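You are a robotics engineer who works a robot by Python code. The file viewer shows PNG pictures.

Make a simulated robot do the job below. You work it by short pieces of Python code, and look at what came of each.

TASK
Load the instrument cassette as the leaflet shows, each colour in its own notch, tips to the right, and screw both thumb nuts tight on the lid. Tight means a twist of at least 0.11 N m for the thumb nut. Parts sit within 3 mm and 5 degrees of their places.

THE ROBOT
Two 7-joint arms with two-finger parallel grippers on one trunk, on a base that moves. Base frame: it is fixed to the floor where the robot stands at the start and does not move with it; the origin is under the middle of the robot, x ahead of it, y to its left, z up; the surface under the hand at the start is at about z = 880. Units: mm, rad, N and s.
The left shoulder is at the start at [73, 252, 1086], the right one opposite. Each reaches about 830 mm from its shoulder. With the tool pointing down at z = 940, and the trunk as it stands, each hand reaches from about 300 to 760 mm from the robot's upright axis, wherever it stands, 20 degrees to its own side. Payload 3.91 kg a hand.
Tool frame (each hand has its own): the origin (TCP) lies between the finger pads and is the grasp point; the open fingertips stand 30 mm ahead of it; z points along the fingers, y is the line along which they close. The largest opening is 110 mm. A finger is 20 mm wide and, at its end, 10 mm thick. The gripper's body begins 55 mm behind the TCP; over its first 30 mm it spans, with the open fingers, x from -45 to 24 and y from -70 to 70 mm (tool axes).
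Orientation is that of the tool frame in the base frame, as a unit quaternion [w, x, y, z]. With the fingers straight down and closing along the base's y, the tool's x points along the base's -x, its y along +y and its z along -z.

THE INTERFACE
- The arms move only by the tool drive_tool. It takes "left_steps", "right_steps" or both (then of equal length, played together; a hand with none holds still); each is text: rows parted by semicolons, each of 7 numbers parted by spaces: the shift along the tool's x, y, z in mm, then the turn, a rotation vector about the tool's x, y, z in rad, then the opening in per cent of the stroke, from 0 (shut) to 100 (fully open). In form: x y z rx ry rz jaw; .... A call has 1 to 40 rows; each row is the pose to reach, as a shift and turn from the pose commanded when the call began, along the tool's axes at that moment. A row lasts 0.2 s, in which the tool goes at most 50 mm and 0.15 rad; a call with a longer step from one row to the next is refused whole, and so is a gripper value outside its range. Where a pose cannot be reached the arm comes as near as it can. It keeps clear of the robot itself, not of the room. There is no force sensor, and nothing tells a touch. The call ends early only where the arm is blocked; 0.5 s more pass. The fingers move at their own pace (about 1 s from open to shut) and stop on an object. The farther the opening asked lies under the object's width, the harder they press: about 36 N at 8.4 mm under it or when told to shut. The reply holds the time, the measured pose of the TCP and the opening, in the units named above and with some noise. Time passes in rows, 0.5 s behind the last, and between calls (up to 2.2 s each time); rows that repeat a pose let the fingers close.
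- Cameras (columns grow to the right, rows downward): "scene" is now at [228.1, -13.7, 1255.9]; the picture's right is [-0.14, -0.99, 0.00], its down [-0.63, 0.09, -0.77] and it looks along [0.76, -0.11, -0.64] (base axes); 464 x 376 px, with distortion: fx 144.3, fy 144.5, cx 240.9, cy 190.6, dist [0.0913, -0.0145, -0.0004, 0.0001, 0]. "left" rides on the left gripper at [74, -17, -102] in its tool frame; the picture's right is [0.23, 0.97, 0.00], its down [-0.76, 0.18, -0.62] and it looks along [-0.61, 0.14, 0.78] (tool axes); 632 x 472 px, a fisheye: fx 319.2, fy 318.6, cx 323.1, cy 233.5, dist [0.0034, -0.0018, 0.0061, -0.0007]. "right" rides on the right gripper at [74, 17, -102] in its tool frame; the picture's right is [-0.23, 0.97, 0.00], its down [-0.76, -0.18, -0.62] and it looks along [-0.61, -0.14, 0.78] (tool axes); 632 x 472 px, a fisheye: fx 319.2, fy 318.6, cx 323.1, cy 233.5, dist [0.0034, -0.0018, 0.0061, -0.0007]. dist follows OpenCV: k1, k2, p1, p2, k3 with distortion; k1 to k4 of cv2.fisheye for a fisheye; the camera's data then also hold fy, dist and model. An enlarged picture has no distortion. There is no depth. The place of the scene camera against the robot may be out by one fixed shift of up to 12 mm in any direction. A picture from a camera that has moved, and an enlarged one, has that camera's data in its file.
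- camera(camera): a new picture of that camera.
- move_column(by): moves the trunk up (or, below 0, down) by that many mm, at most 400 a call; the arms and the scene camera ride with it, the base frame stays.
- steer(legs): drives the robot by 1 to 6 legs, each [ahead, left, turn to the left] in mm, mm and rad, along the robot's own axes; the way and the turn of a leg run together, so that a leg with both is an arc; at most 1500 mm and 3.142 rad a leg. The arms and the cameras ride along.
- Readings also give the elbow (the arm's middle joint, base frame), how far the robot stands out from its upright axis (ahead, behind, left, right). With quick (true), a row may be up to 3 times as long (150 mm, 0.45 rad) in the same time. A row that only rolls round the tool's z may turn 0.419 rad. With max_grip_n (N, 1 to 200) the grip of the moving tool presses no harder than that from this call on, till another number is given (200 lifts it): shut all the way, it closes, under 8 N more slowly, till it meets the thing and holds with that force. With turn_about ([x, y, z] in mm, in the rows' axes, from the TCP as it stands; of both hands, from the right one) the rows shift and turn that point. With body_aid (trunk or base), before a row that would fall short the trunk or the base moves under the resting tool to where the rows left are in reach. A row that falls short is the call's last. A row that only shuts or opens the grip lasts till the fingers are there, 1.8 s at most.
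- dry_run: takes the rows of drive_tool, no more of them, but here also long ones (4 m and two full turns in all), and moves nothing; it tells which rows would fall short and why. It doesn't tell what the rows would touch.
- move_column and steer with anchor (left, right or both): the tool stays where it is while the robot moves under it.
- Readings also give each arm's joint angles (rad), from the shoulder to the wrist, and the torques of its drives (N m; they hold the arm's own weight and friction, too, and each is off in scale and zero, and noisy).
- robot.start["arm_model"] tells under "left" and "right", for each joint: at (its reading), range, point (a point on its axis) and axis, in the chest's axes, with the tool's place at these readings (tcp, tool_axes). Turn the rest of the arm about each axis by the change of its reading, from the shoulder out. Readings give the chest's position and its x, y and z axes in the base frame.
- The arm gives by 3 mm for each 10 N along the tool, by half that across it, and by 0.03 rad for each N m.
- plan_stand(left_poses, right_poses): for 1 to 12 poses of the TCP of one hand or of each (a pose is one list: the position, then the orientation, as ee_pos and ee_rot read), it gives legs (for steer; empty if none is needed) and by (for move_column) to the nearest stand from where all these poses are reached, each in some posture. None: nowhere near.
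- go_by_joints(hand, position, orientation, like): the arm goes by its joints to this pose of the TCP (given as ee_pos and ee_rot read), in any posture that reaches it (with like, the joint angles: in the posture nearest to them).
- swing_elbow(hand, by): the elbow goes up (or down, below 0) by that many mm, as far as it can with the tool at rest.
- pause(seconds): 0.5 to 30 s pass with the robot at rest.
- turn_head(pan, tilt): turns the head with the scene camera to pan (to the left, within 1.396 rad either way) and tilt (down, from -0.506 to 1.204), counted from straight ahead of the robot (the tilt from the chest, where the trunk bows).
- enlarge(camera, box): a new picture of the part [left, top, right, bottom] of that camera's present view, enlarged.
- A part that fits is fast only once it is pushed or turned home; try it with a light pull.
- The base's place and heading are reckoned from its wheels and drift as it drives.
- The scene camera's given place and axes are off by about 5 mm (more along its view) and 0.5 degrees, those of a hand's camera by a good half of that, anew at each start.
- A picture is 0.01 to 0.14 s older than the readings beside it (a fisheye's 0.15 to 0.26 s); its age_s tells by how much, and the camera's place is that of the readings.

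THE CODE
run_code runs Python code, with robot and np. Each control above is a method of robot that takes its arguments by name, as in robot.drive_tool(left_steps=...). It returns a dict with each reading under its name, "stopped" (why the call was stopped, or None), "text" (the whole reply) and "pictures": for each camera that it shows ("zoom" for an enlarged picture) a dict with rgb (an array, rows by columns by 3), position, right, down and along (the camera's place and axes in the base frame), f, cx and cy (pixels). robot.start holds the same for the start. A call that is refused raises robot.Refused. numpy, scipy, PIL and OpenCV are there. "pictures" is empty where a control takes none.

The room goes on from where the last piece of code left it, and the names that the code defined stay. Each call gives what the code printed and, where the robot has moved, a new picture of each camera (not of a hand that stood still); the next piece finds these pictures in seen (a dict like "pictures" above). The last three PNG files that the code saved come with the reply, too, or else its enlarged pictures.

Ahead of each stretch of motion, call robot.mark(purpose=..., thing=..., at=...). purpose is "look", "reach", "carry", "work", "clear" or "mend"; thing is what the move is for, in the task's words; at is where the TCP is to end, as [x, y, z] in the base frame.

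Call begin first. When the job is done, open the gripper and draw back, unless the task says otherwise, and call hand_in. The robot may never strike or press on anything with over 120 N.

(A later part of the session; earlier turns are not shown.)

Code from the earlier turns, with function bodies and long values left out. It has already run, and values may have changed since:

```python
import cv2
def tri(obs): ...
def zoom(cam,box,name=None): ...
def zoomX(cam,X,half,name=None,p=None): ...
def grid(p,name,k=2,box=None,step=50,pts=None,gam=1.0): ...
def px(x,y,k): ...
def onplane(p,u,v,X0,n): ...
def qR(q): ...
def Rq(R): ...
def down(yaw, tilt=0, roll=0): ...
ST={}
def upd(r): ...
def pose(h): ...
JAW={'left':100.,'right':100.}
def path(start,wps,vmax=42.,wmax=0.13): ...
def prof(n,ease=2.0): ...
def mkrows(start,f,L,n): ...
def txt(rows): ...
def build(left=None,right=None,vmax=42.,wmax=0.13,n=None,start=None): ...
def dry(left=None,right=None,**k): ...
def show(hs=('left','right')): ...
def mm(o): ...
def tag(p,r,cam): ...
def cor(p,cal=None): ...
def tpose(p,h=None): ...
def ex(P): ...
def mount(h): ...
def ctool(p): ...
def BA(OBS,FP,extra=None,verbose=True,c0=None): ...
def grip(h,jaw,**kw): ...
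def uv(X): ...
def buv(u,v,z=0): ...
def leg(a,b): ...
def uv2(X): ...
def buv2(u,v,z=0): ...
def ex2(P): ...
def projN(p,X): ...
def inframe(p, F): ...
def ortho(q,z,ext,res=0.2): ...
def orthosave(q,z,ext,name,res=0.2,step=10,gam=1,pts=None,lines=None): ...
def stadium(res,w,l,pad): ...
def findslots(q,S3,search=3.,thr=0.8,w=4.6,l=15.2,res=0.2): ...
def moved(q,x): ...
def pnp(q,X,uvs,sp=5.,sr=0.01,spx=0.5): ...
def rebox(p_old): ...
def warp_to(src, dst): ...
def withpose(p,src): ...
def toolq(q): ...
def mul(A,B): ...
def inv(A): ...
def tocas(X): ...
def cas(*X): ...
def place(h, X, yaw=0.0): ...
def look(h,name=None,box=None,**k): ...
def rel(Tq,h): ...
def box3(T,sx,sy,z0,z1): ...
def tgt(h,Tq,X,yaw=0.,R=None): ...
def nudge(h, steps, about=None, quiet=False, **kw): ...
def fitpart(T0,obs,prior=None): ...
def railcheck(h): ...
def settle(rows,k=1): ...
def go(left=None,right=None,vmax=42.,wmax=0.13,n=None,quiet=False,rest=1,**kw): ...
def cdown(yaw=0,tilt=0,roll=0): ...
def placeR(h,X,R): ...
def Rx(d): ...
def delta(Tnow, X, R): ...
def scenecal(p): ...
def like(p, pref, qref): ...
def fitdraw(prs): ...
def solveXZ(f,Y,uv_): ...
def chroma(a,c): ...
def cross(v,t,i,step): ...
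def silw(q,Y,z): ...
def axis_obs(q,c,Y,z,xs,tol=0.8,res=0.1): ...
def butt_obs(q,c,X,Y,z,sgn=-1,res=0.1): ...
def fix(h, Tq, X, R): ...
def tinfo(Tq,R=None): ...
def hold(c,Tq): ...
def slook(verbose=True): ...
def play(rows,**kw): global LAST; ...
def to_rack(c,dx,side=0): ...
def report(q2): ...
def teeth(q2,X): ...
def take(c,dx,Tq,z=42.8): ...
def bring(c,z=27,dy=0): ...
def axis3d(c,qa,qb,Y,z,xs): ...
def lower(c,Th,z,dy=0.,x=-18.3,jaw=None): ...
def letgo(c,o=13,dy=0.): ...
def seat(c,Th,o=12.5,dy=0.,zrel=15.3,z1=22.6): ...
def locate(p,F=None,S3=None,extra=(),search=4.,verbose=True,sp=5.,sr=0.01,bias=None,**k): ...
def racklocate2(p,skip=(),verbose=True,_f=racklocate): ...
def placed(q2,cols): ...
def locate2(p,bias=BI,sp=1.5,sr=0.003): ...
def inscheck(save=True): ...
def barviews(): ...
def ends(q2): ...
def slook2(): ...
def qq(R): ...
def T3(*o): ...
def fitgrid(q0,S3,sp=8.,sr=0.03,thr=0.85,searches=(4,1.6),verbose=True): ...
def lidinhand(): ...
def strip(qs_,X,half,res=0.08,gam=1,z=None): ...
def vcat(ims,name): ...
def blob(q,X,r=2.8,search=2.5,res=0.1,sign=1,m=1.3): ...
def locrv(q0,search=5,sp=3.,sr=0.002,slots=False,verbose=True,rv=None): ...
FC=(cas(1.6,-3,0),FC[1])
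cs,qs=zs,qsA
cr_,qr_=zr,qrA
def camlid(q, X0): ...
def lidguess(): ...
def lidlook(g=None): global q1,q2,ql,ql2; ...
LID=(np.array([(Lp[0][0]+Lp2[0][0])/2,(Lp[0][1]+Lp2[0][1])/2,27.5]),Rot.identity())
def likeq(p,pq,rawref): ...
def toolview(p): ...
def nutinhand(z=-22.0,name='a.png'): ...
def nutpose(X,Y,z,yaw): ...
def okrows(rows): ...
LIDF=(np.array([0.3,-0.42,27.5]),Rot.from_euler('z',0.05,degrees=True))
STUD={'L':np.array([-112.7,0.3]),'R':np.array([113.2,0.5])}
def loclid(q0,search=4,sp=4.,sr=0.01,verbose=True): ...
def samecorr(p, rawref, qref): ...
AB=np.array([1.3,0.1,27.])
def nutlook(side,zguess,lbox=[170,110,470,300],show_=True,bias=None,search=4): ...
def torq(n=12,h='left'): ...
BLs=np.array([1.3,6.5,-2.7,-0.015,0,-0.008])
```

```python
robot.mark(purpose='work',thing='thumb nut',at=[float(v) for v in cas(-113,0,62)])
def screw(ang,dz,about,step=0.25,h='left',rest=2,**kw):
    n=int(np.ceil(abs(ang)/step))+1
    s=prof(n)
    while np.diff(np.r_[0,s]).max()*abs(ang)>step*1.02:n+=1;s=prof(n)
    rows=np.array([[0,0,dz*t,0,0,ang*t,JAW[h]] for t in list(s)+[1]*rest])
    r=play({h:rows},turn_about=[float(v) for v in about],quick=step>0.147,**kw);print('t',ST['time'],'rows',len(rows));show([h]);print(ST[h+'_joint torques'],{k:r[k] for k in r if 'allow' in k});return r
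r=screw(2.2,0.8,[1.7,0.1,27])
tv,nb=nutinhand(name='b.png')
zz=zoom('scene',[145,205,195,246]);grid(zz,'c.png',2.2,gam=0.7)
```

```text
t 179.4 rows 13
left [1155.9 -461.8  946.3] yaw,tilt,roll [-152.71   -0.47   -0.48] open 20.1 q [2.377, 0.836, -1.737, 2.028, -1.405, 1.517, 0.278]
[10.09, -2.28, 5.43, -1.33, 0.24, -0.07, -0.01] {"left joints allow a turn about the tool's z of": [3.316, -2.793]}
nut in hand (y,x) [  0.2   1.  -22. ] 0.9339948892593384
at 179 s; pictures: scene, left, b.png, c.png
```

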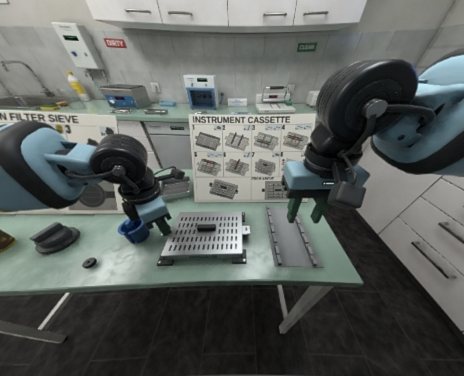

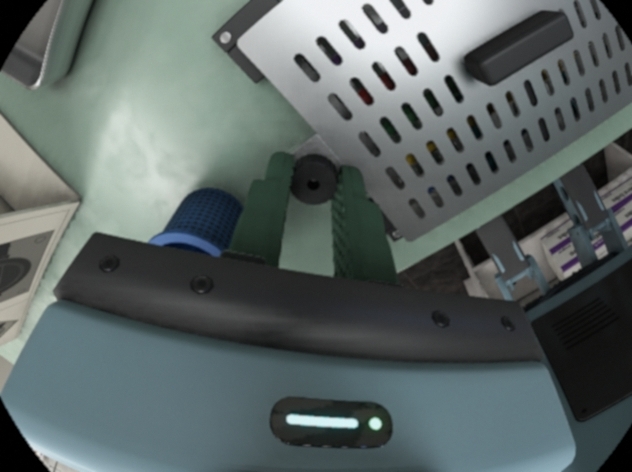

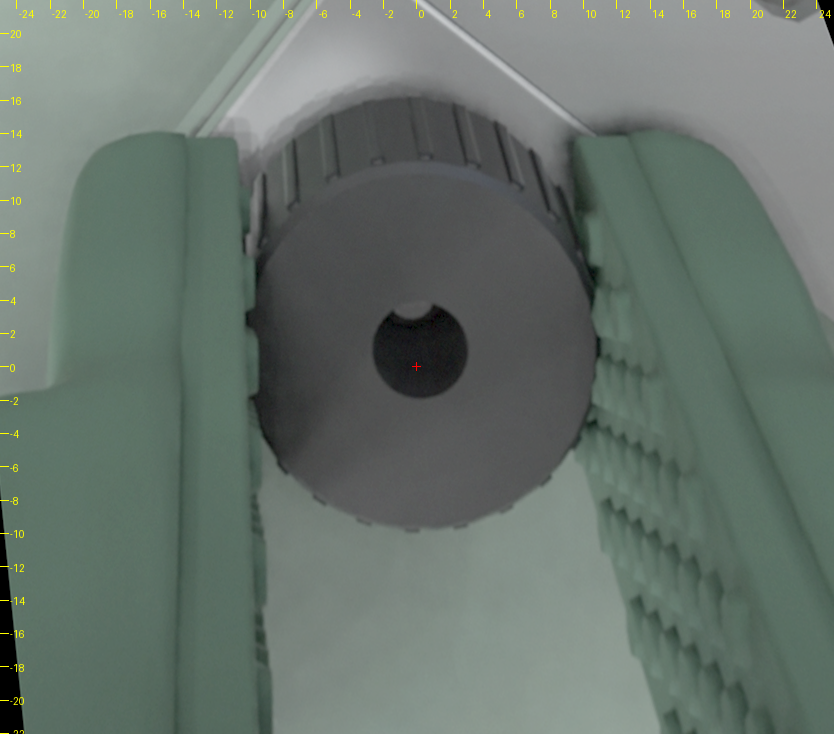

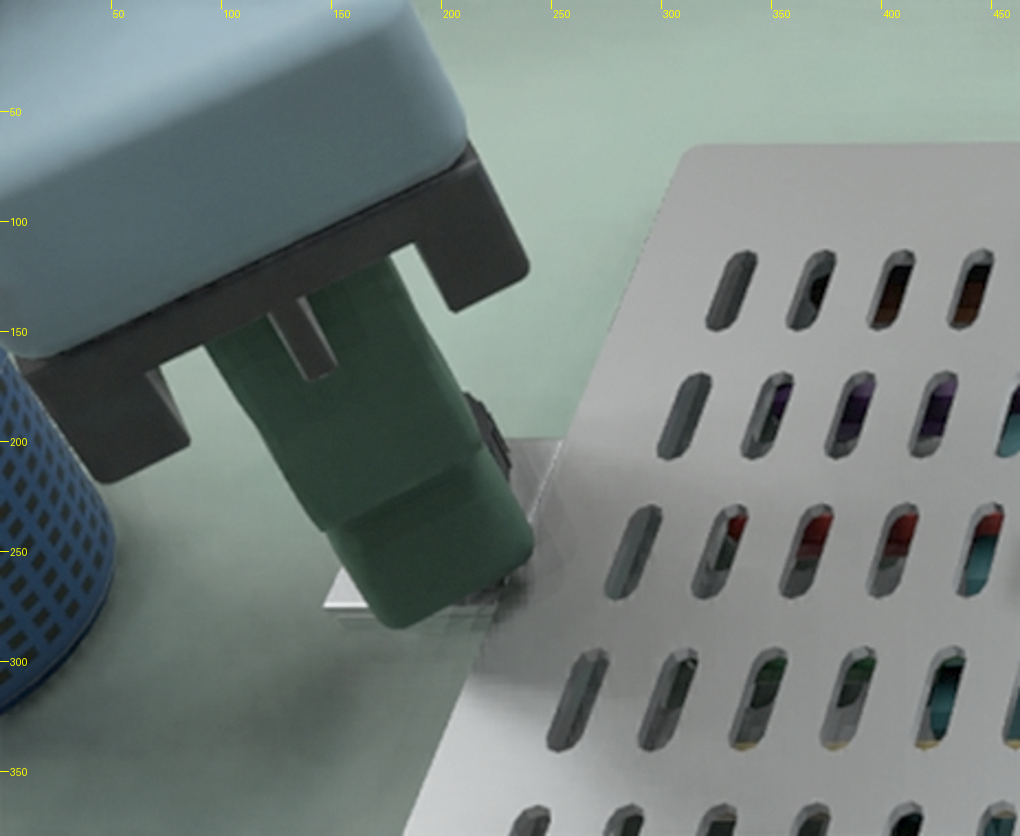

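```python
def handlook(side,box=[150,0,560,260],bias=None,search=5,zt=21.6):
    zl1=zoom('left',box);q0=inframe(inframe(cor(zl1),FC),LIDF)
    # start from the tool standing on the stud's axis
    T0=toolq(q0);d=np.r_[STUD[side]-(T0[0]+T0[1].apply([1.5,0,zt]))[:2],-2.3]
    qL=loclid(moved(q0,np.r_[d,0,0,0]),search=search);T=toolq(qL)
    print('tool',T[0],'z axis',np.degrees(T[1].apply([0,0,1])[:2]))
    # nut top from the hand's ray to its hole, meeting the stud's axis
    zl=zoom('left',[258,125,378,245]);tv=toolview(zl);b=blob(tv,[0,0,-22],r=2.85,sign=-1,search=4)[0]
    c=T[0]+T[1].apply([tv['position'][1],tv['position'][0],-tv['position'][2]]);n=T[0]+T[1].apply([b[1],b[0],22.])
    dd=n-c;t=(STUD[side]-c[:2])@dd[:2]/(dd[:2]@dd[:2]);print('nut at depth 22',n,'on the axis',c+t*dd,'in hand',b[:2])
    return qL,T
qL,T=handlook('L')
```

```text
left rivets 1 all 35 rms 0.59 [ 0.59 -0.4   1.31] [ 0.21  0.03 -0.54]
tool [-113.92   -0.48   37.81] z axis [0.22 0.92]
nut at depth 22 [-112.92    0.33   15.83] on the axis [-112.83    0.42   16.05] in hand [0.2 1. ]
at 179 s; pictures: 477_zoom.png, 478_zoom.png
```

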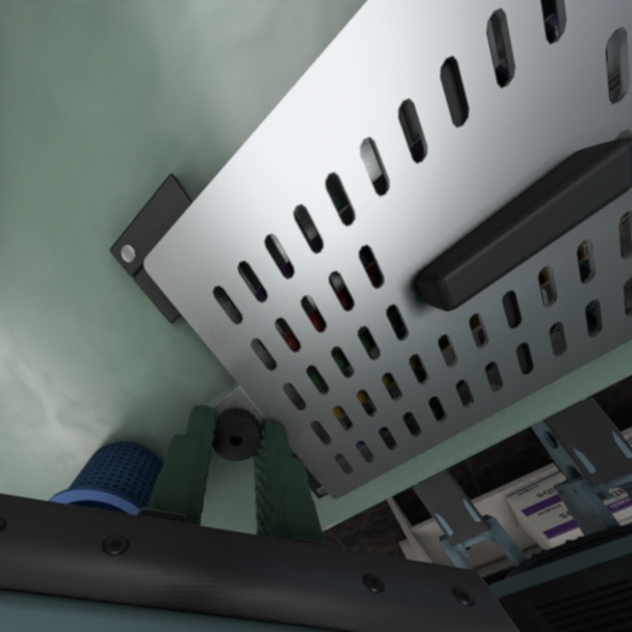

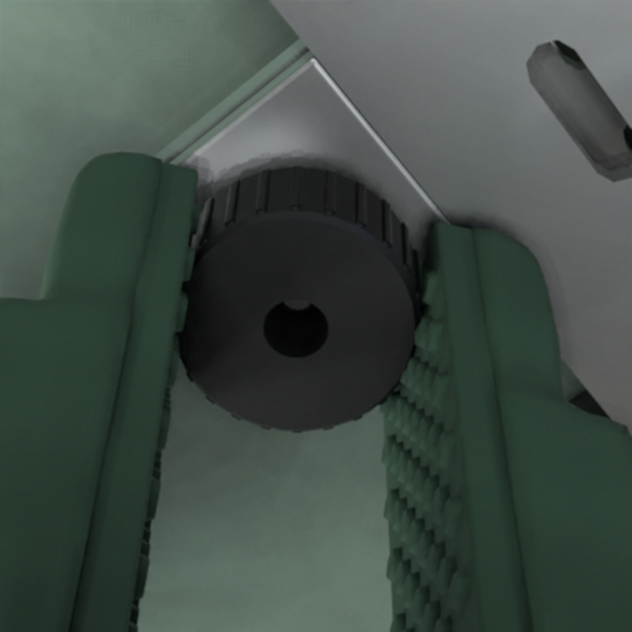

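```python
r=screw(3.15,0.7,[1.3,0.1,27])
tv,nb=nutinhand(name='b.png')
zz=zoom('scene',[145,205,195,246]);grid(zz,'c.png',2.2,gam=0.7)
qL,T=handlook('L',box=[60,0,470,260])
```

```text
t 182.6 rows 16
left [1158.4 -462.1  946.1] yaw,tilt,roll [26.49  0.55  0.34] open 19.6 q [2.274, 0.836, -1.618, 2.023, -1.447, 1.583, -2.864]
[10.63, -1.06, 5.28, -0.26, 0.55, 0.3, 0.02] {"left joints allow a turn about the tool's z of": [0.175, -5.934]}
nut in hand (y,x) [  0.4   0.6 -22. ] 0.9810672998428345
left rivets 1 all 20 rms 0.35 [0.35 0.21 0.82] [-0.29  0.38  0.22]
tool [-112.12    0.82   37.16] z axis [-0.18  0.45]
nut at depth 22 [-112.91    0.94   15.16] on the axis [-113.13    0.68   15.75] in hand [0.4 0.6]
at 183 s; pictures: scene, left, b.png, c.png
```

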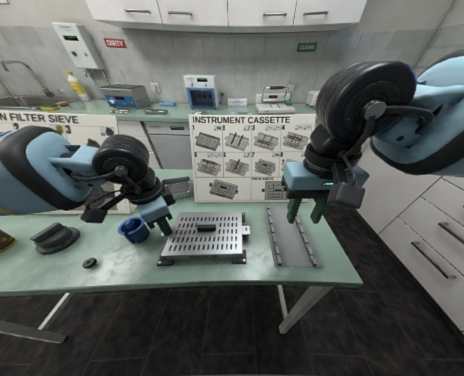

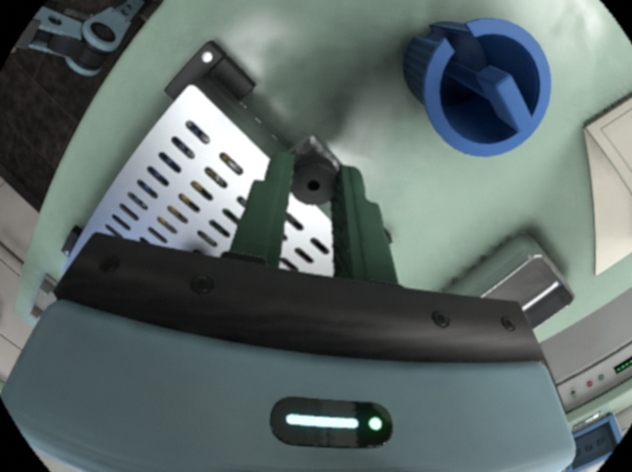

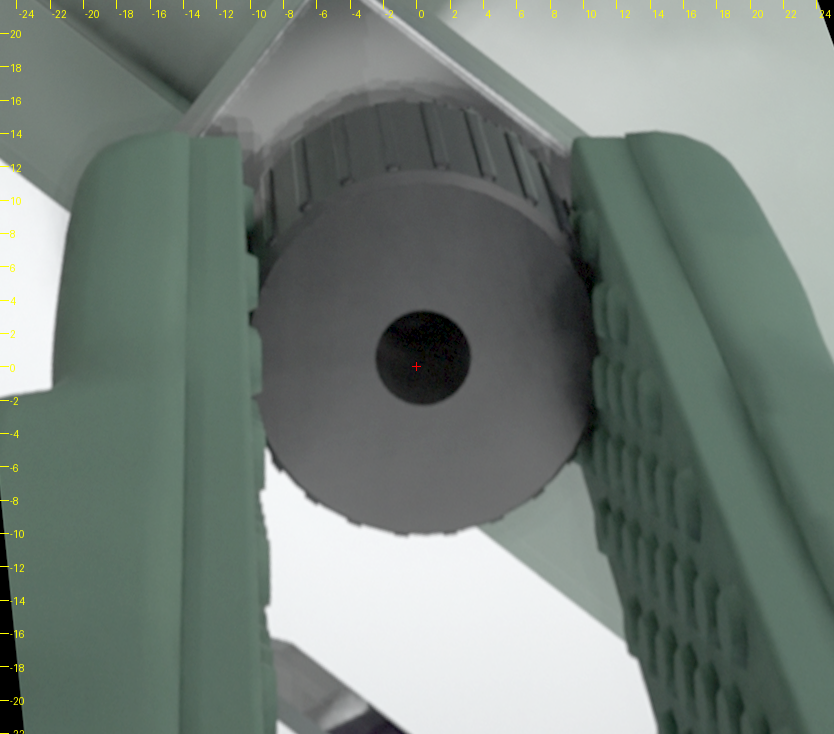

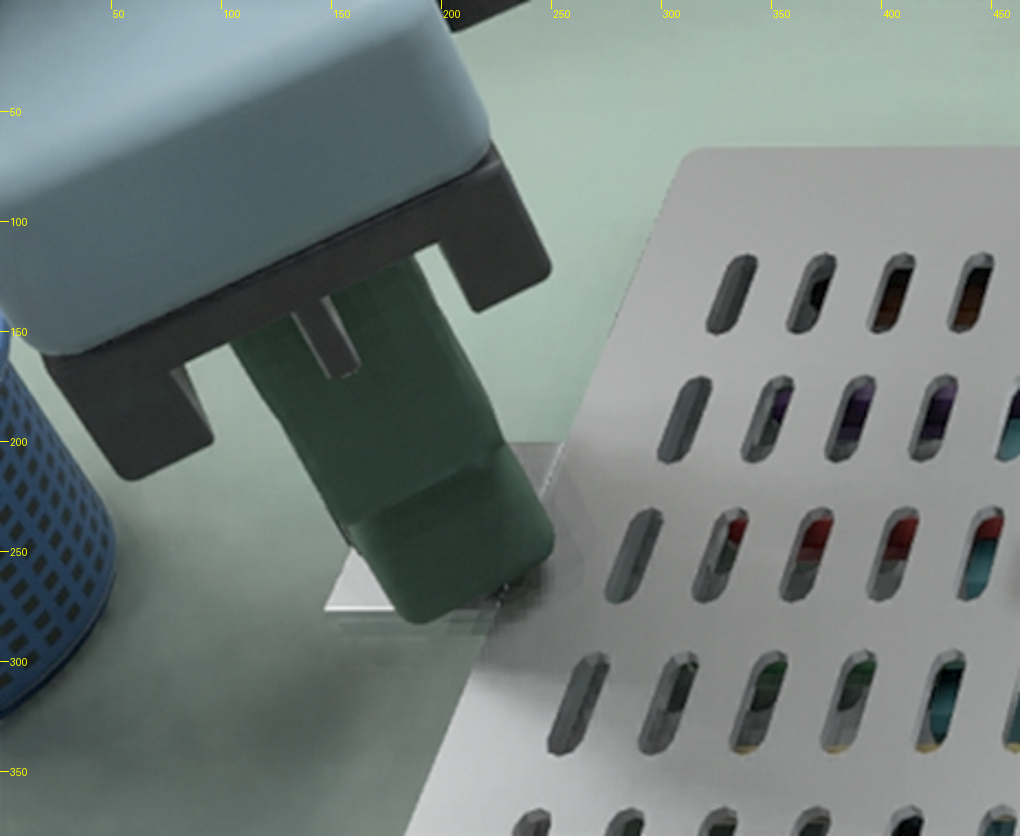

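```python
def knurl(tv,b,z=-22.):
    # brightness round the side of the nut, as seen from the hand camera; phase of the 24 ribs
    a=np.radians(np.arange(55,125,0.25));out=[]
    for d in(2,3,4,5,6,7):
        Pw=np.c_[b[0]+11.1*np.cos(a),b[1]+11.1*np.sin(a),np.full(len(a),z-d)]
        uv_=projN(tv,Pw).astype(np.float32);out.append(cv2.remap(tv['rgb'].astype(np.float32).mean(2),uv_[None,:,0],uv_[None,:,1],cv2.INTER_CUBIC)[0])
    g=np.log(np.mean(out,0)+3);from scipy.ndimage import gaussian_filter1d as gf
    e=np.abs(gf(g,1.5)-gf(g,10));c=(e-e.mean())@np.exp(24j*a)
    return float(np.degrees(np.angle(c))/24),float(abs(c)/len(a))
tv0,nb0=nutinhand(name='a.png');print(knurl(tv0,nb0))
r=screw(0.1,0,[1.0,0.1,27],step=0.06)
tv,nb=nutinhand(name='b.png');print(knurl(tv,nb))
```

```text
nut in hand (y,x) [  0.4   0.6 -22. ] 0.9808806777000427
(-4.134426658652887, 0.03294895184797032)
t 183.7 rows 5
left [1158.4 -462.2  946.1] yaw,tilt,roll [20.86  0.55  0.48] open 19.6 q [2.267, 0.836, -1.611, 2.021, -1.449, 1.587, -2.962]
[10.88, -0.7, 5.73, -1.02, 0.11, -0.14, -0.02] {"left joints allow a turn about the tool's z of": [0.0, -5.934]}
nut in hand (y,x) [  0.4   0.6 -22. ] 0.9758033156394958
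(-4.0855539612025735, 0.0326539207869769)
at 184 s; pictures: scene, left, a.png, b.png
```

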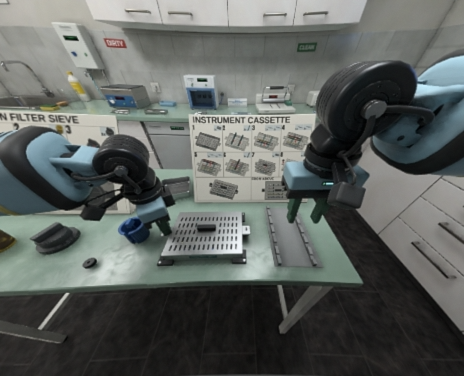

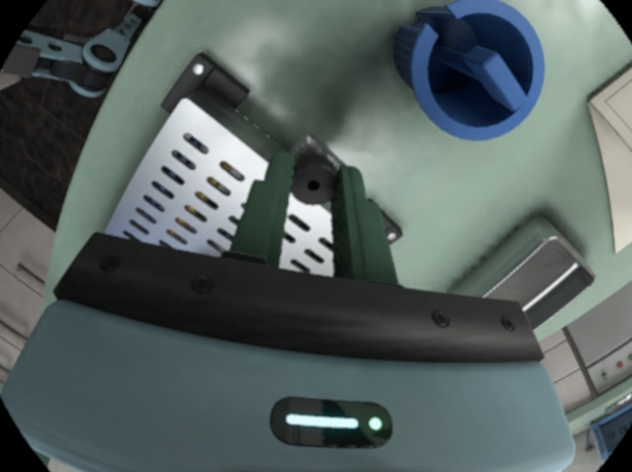

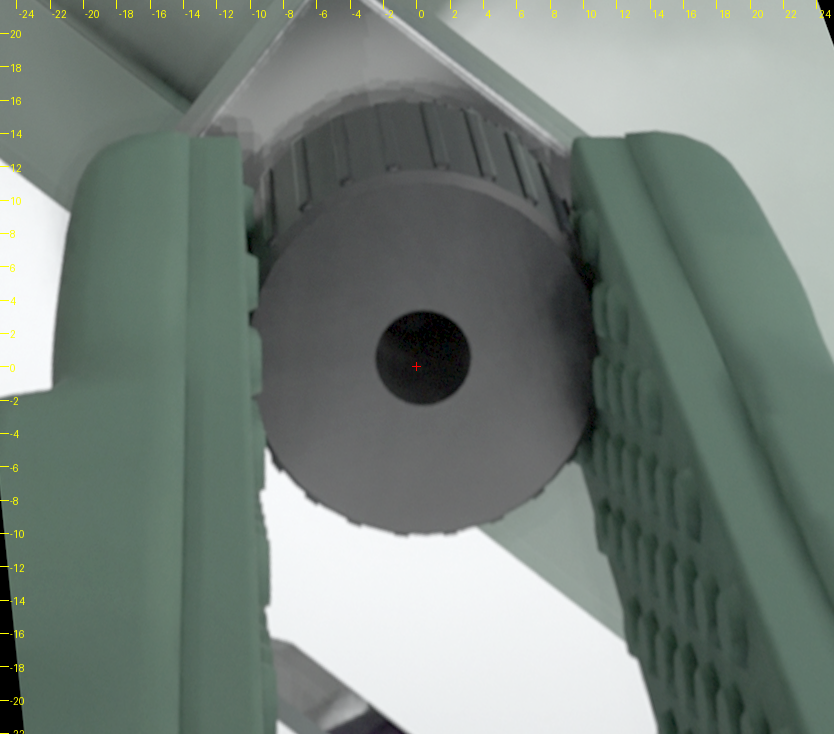

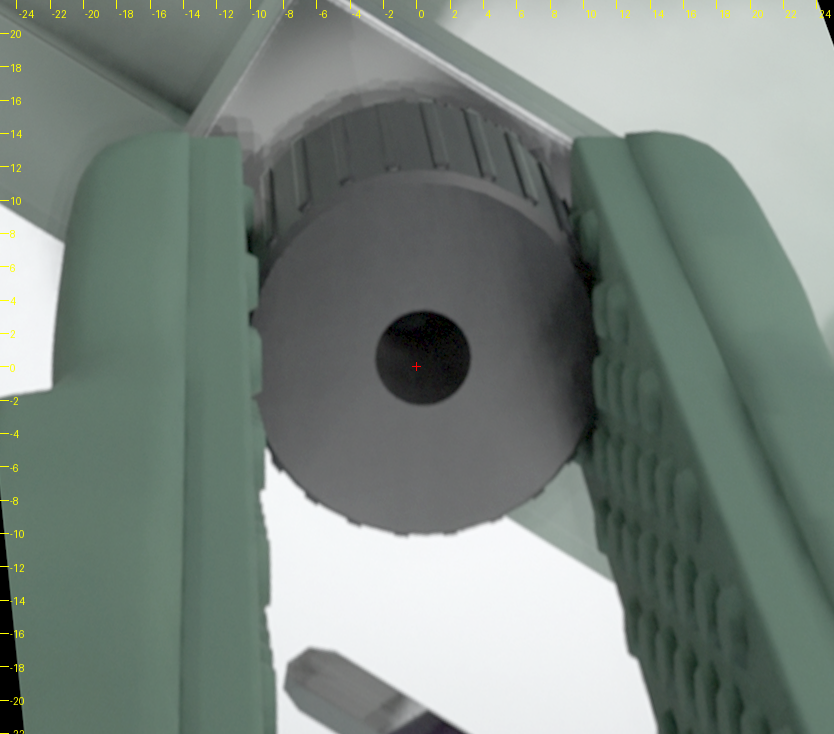

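```python
def rewind(ang,jaw=28,h='left',shift=(0,0,0)):
    rows=[[0,0,0,0,0,0,jaw]]
    n=int(np.ceil(abs(ang)/0.40))+1;s=prof(n)
    while np.diff(np.r_[0,s]).max()*abs(ang)>0.415:n+=1;s=prof(n)
    rows+=[[*(np.array(shift)*t),0,0,-ang*t,jaw] for t in list(s)+[1,1]]
    r=play({h:np.array(rows,float)},quick=bool(np.any(shift)));print('t',ST['time'],'rows',len(rows));show([h]);print({k:r[k] for k in r if 'allow' in k});return r
r=rewind(5.6)
P,T,qL,qS=nutlook('L',15.3,bias=np.array([1.3,6.5,-2.7,-0.015,0,-0.008]),search=5)
zz=zoom('scene',[150,212,185,240]);grid(zz,'c.png',2.2,gam=0.7)
```

```text
t 188.3 rows 19
left [1157.1 -462.1  944.3] yaw,tilt,roll [-17.72   0.01   0.7 ] open 30.9 q [2.512, 0.812, -1.888, 2.028, -1.346, 1.428, 2.621]
{"left joints allow a turn about the tool's z of": [5.585, -0.349]}
scene rivets 3 all 68 rms 0.13 [ 0.7  -0.94  0.1 ] [ 0.11  0.09 -0.07]
left rivets 2 all 6 rms 0.51 [-1.75  1.62  0.42] [-0.41 -0.1  -0.36]
nut top [-113.09    1.01   15.2 ] [0.2 0.2] scores 0.87 0.92 off [-0.39  0.71]
tool [-113.19    0.83   35.12] z axis [ 0.3  -0.63] nut in tool [ 0.06  0.4  19.92]
at 188 s; pictures: scene, left, a.png, c.png
```

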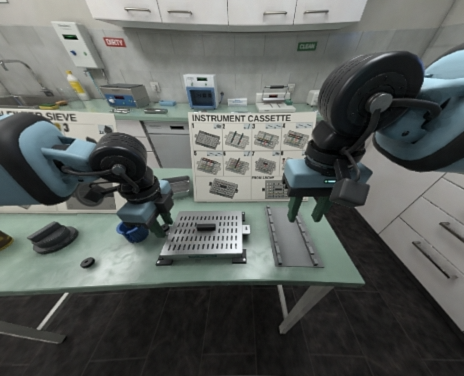

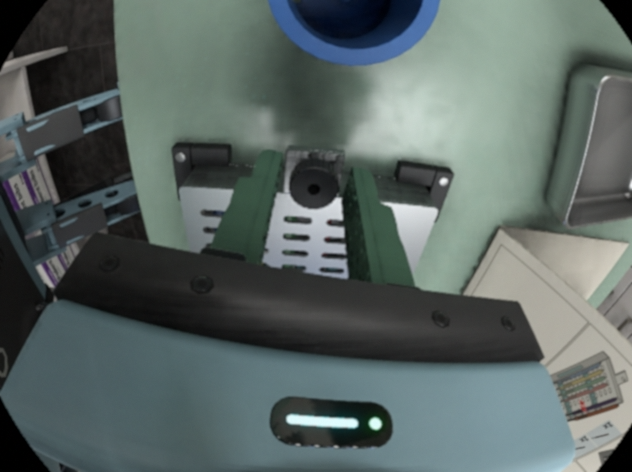

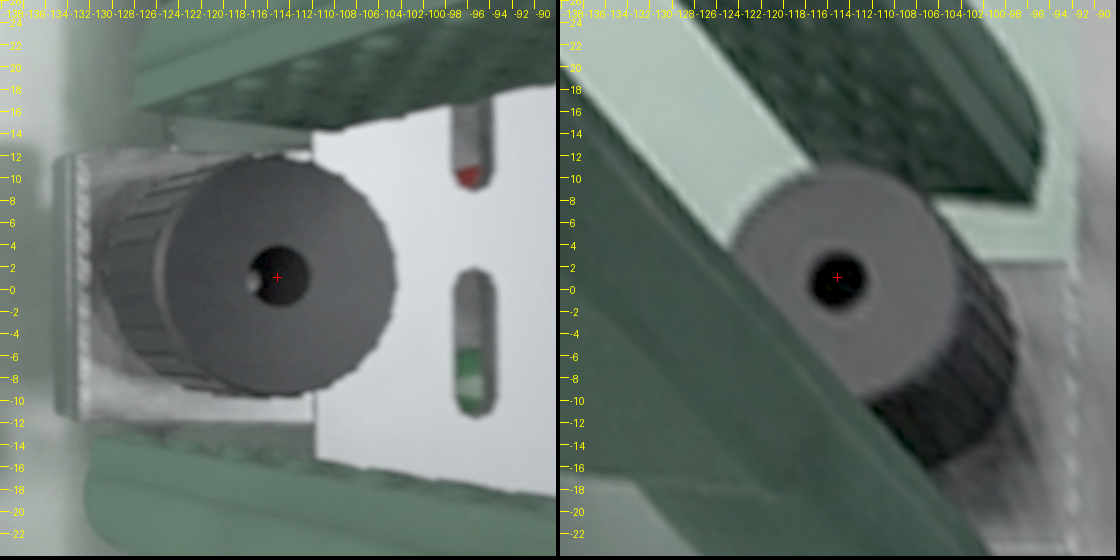

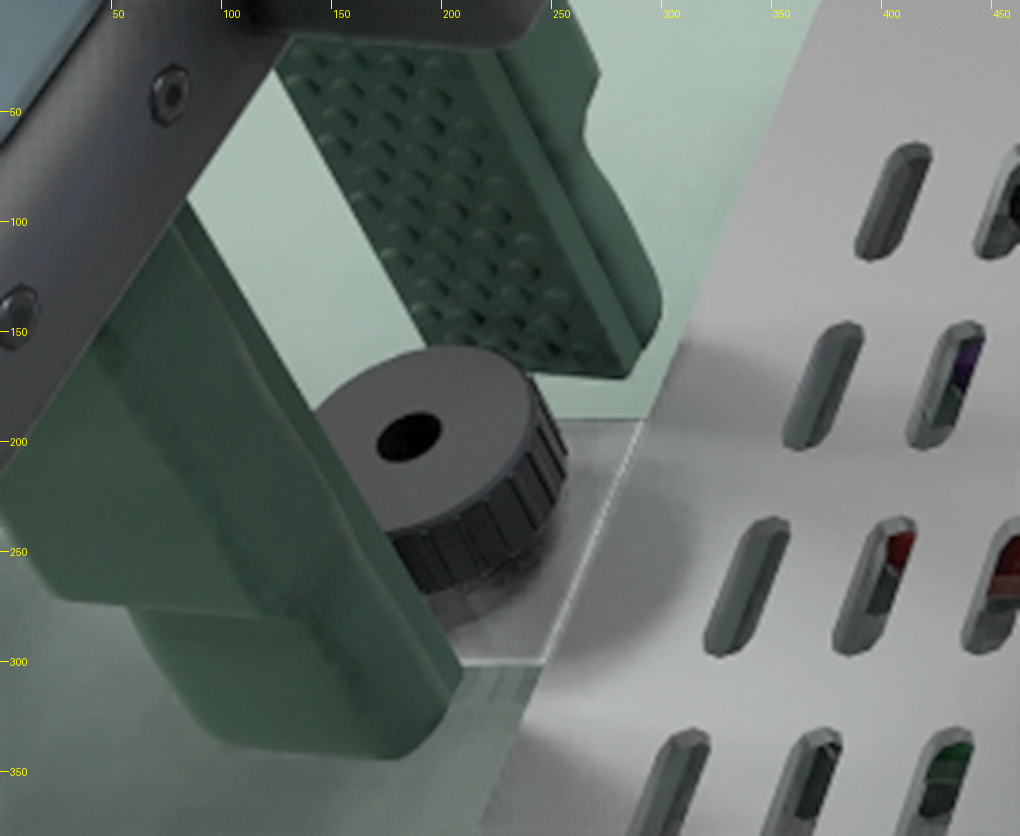

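```python
def stroke(ang,h='left',gripn=13):
    rows=[[0,0,0,0,0,0,0]]
    n=int(np.ceil(abs(ang)/0.40))+1;s=prof(n)
    while np.diff(np.r_[0,s]).max()*abs(ang)>0.415:n+=1;s=prof(n)
    rows+=[[0,0,0,0,0,ang*t,0] for t in list(s)+[1]]
    r=play({h:np.array(rows,float)},max_grip_n=gripn);print('t',ST['time'],'rows',len(rows));show([h]);print(ST[h+'_joint torques'],{k:r[k] for k in r if 'allow' in k});return r
r=stroke(5.4)
tv,nb=nutinhand(z=-20,name='b.png');print(knurl(tv,nb,-20))
```

```text
t 192.8 rows 17
left [1158.1 -460.9  943.2] yaw,tilt,roll [32.27  0.43  0.23] open 20.0 q [2.29, 0.834, -1.63, 2.018, -1.436, 1.578, -2.766]
[11.5, -0.92, 6.36, -1.22, -0.1, -0.21, -0.02] {"left joints allow a turn about the tool's z of": [0.175, -5.76]}
nut in hand (y,x) [  0.3   0.2 -20. ] 0.9498928785324097
(-5.124960155032652, 0.032992938272772894)
at 193 s; pictures: scene, left, b.png
```

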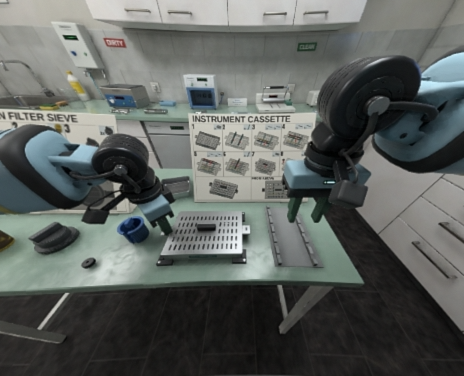

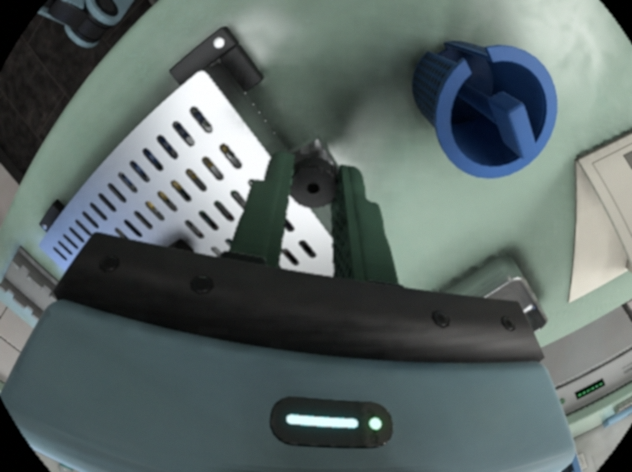

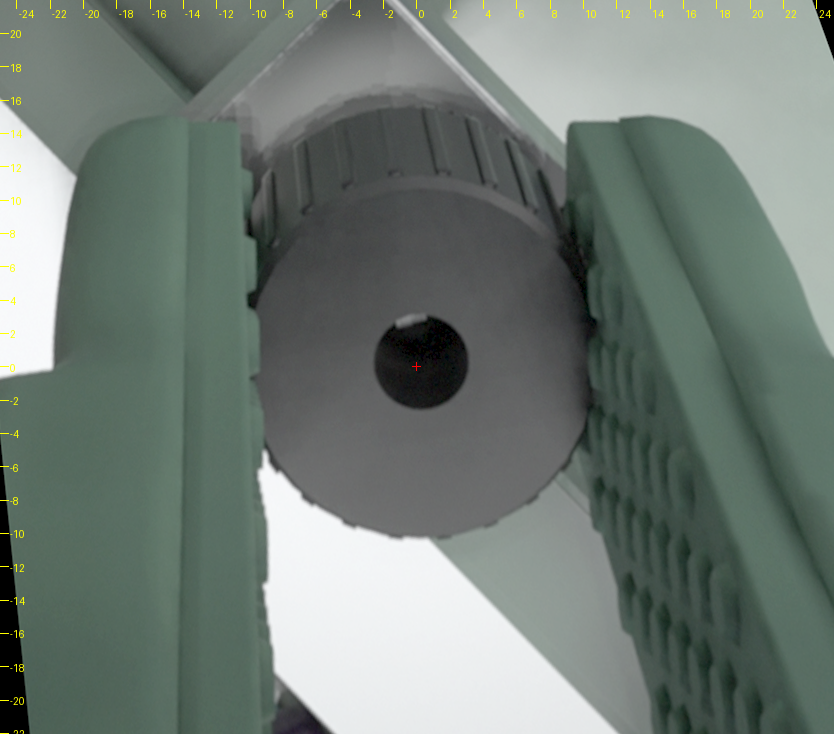

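```python
r=rewind(5.5)
P,T,qL,qS=nutlook('L',14.5,bias=np.array([0,7.5,-2.5,-0.018,0,-0.012]),search=5)
zz=zoom('scene',[150,212,185,240]);grid(zz,'c.png',2.2,gam=0.7)
```

```text
t 196.8 rows 18
left [1158.  -461.7  944.3] yaw,tilt,roll [-12.18   0.14   0.82] open 30.6 q [2.505, 0.808, -1.89, 2.028, -1.354, 1.422, 2.721]
{"left joints allow a turn about the tool's z of": [5.76, -0.349]}
scene rivets 3 all 67 rms 0.18 [ 1.59 -1.1  -0.18] [0.15 0.09 0.2 ]
left rivets 2 all 9 rms 0.58 [-0.86 -5.01 -0.45] [ 0.78 -0.25  0.65]
nut top [-112.88    0.74   14.81] [0.1 0.1] scores 0.76 0.90 off [-0.18  0.44]
tool [-112.65   -0.28   34.61] z axis [0.36 0.64] nut in tool [ 0.36  0.79 19.8 ]
at 197 s; pictures: scene, left, a.png, c.png
```

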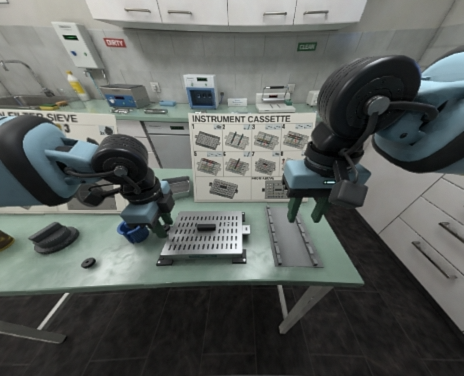

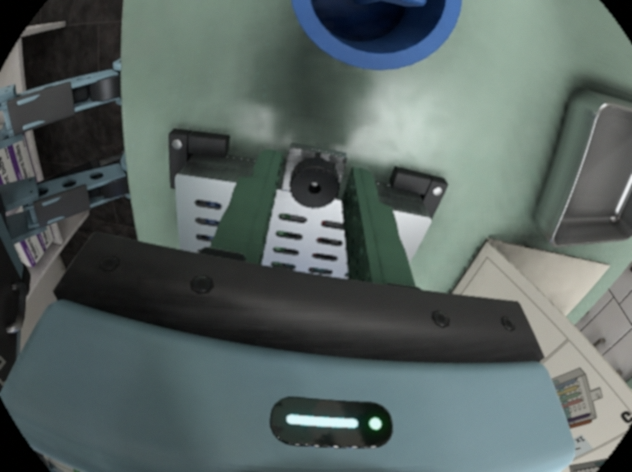

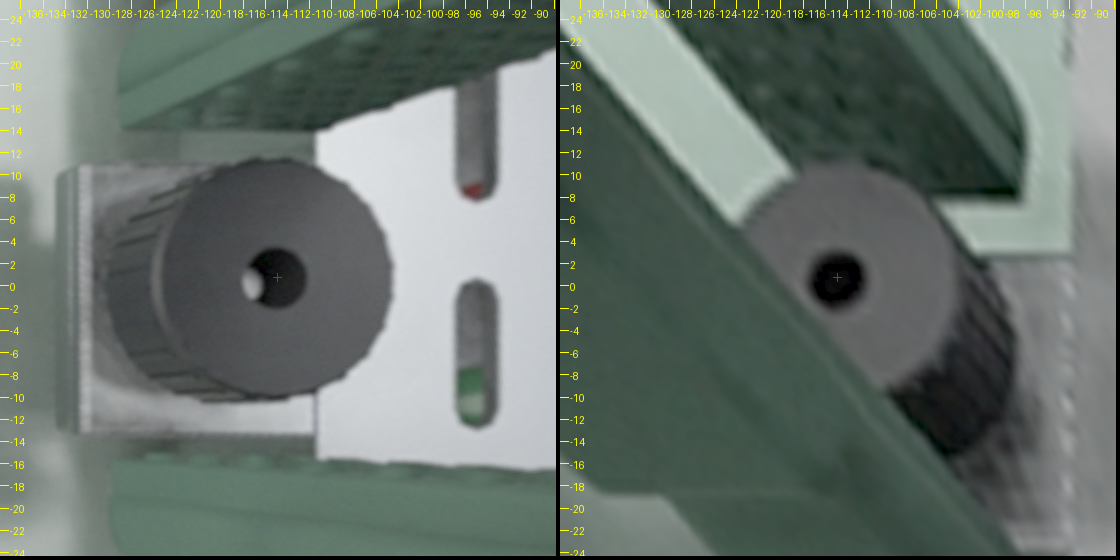

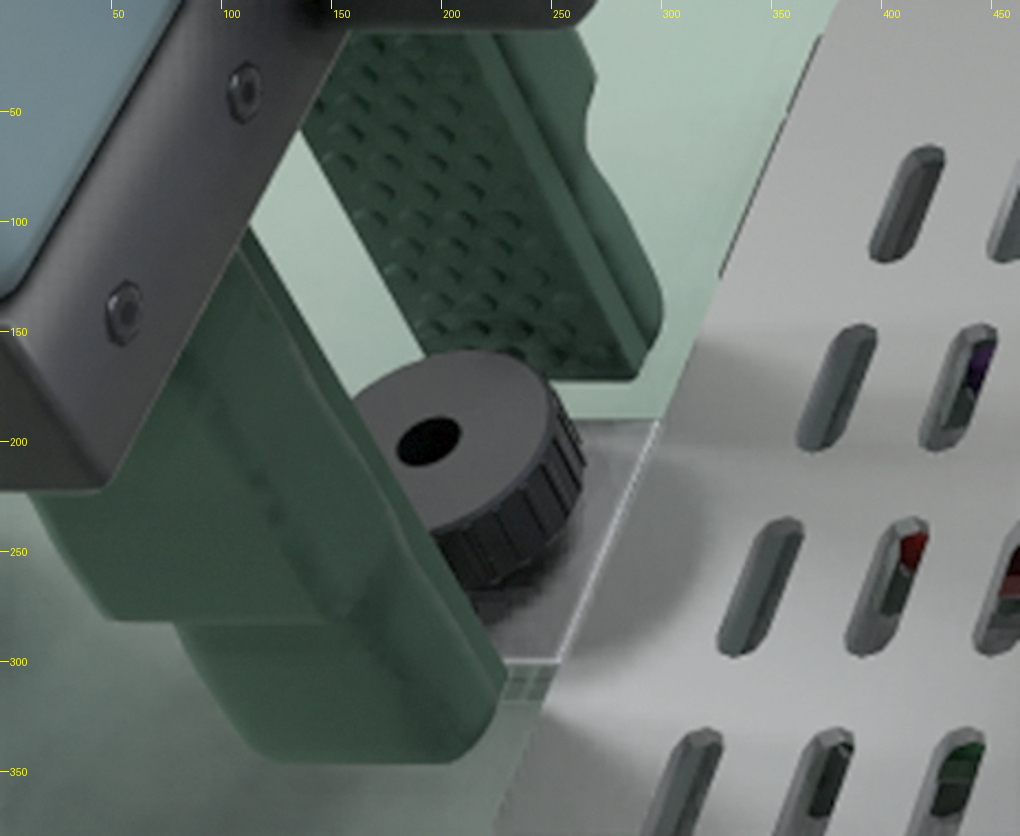

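```python
zs1=zoom('scene',[148,192,258,276]);q1=locrv(like(zs1,cs,qs),search=3);Lp,qlS=camlid(q1,LID)
zr1=zoom('right',[425,25,632,235]);q2=locrv(like(zr1,cr_,qr_),search=3);Lp2,qlR=camlid(q2,LID)
z1=zoom('scene',[76,252,102,273]);grid(z1,'a.png',2,gam=0.6)
z2=zoom('scene',[205,170,250,206]);grid(z2,'b.png',2,gam=0.8)
z3=zoom('right',[585,95,632,150]);grid(z3,'c.png',1.5,gam=0.6)
```

```text
scene rivets 3 all 3 rms 0.10 [0.72 0.11 0.89] [-0.05  0.01  0.02]
scene n 65 rms 0.10 [ 0.73 -1.39 -1.15] [0.21 0.1  0.14]
lid [ 0.73 -0.11 27.59] [-0.21 -0.1  -0.14] holes [-112.27    0.17   27.4 ] [113.73  -0.38  27.79]
right rivets 3 all 3 rms 0.06 [ 2.97 -0.35  0.68] [ 0.   -0.04 -0.02]
right n 60 rms 0.36 [-0.47  1.1   0.98] [-0.2  -0.14  0.13]
lid [ 0.38 -0.27 27.46] [ 0.2   0.14 -0.13] holes [-112.62   -0.01   27.74] [113.38  -0.52  27.18]
at 197 s; pictures: a.png, b.png, c.png
```

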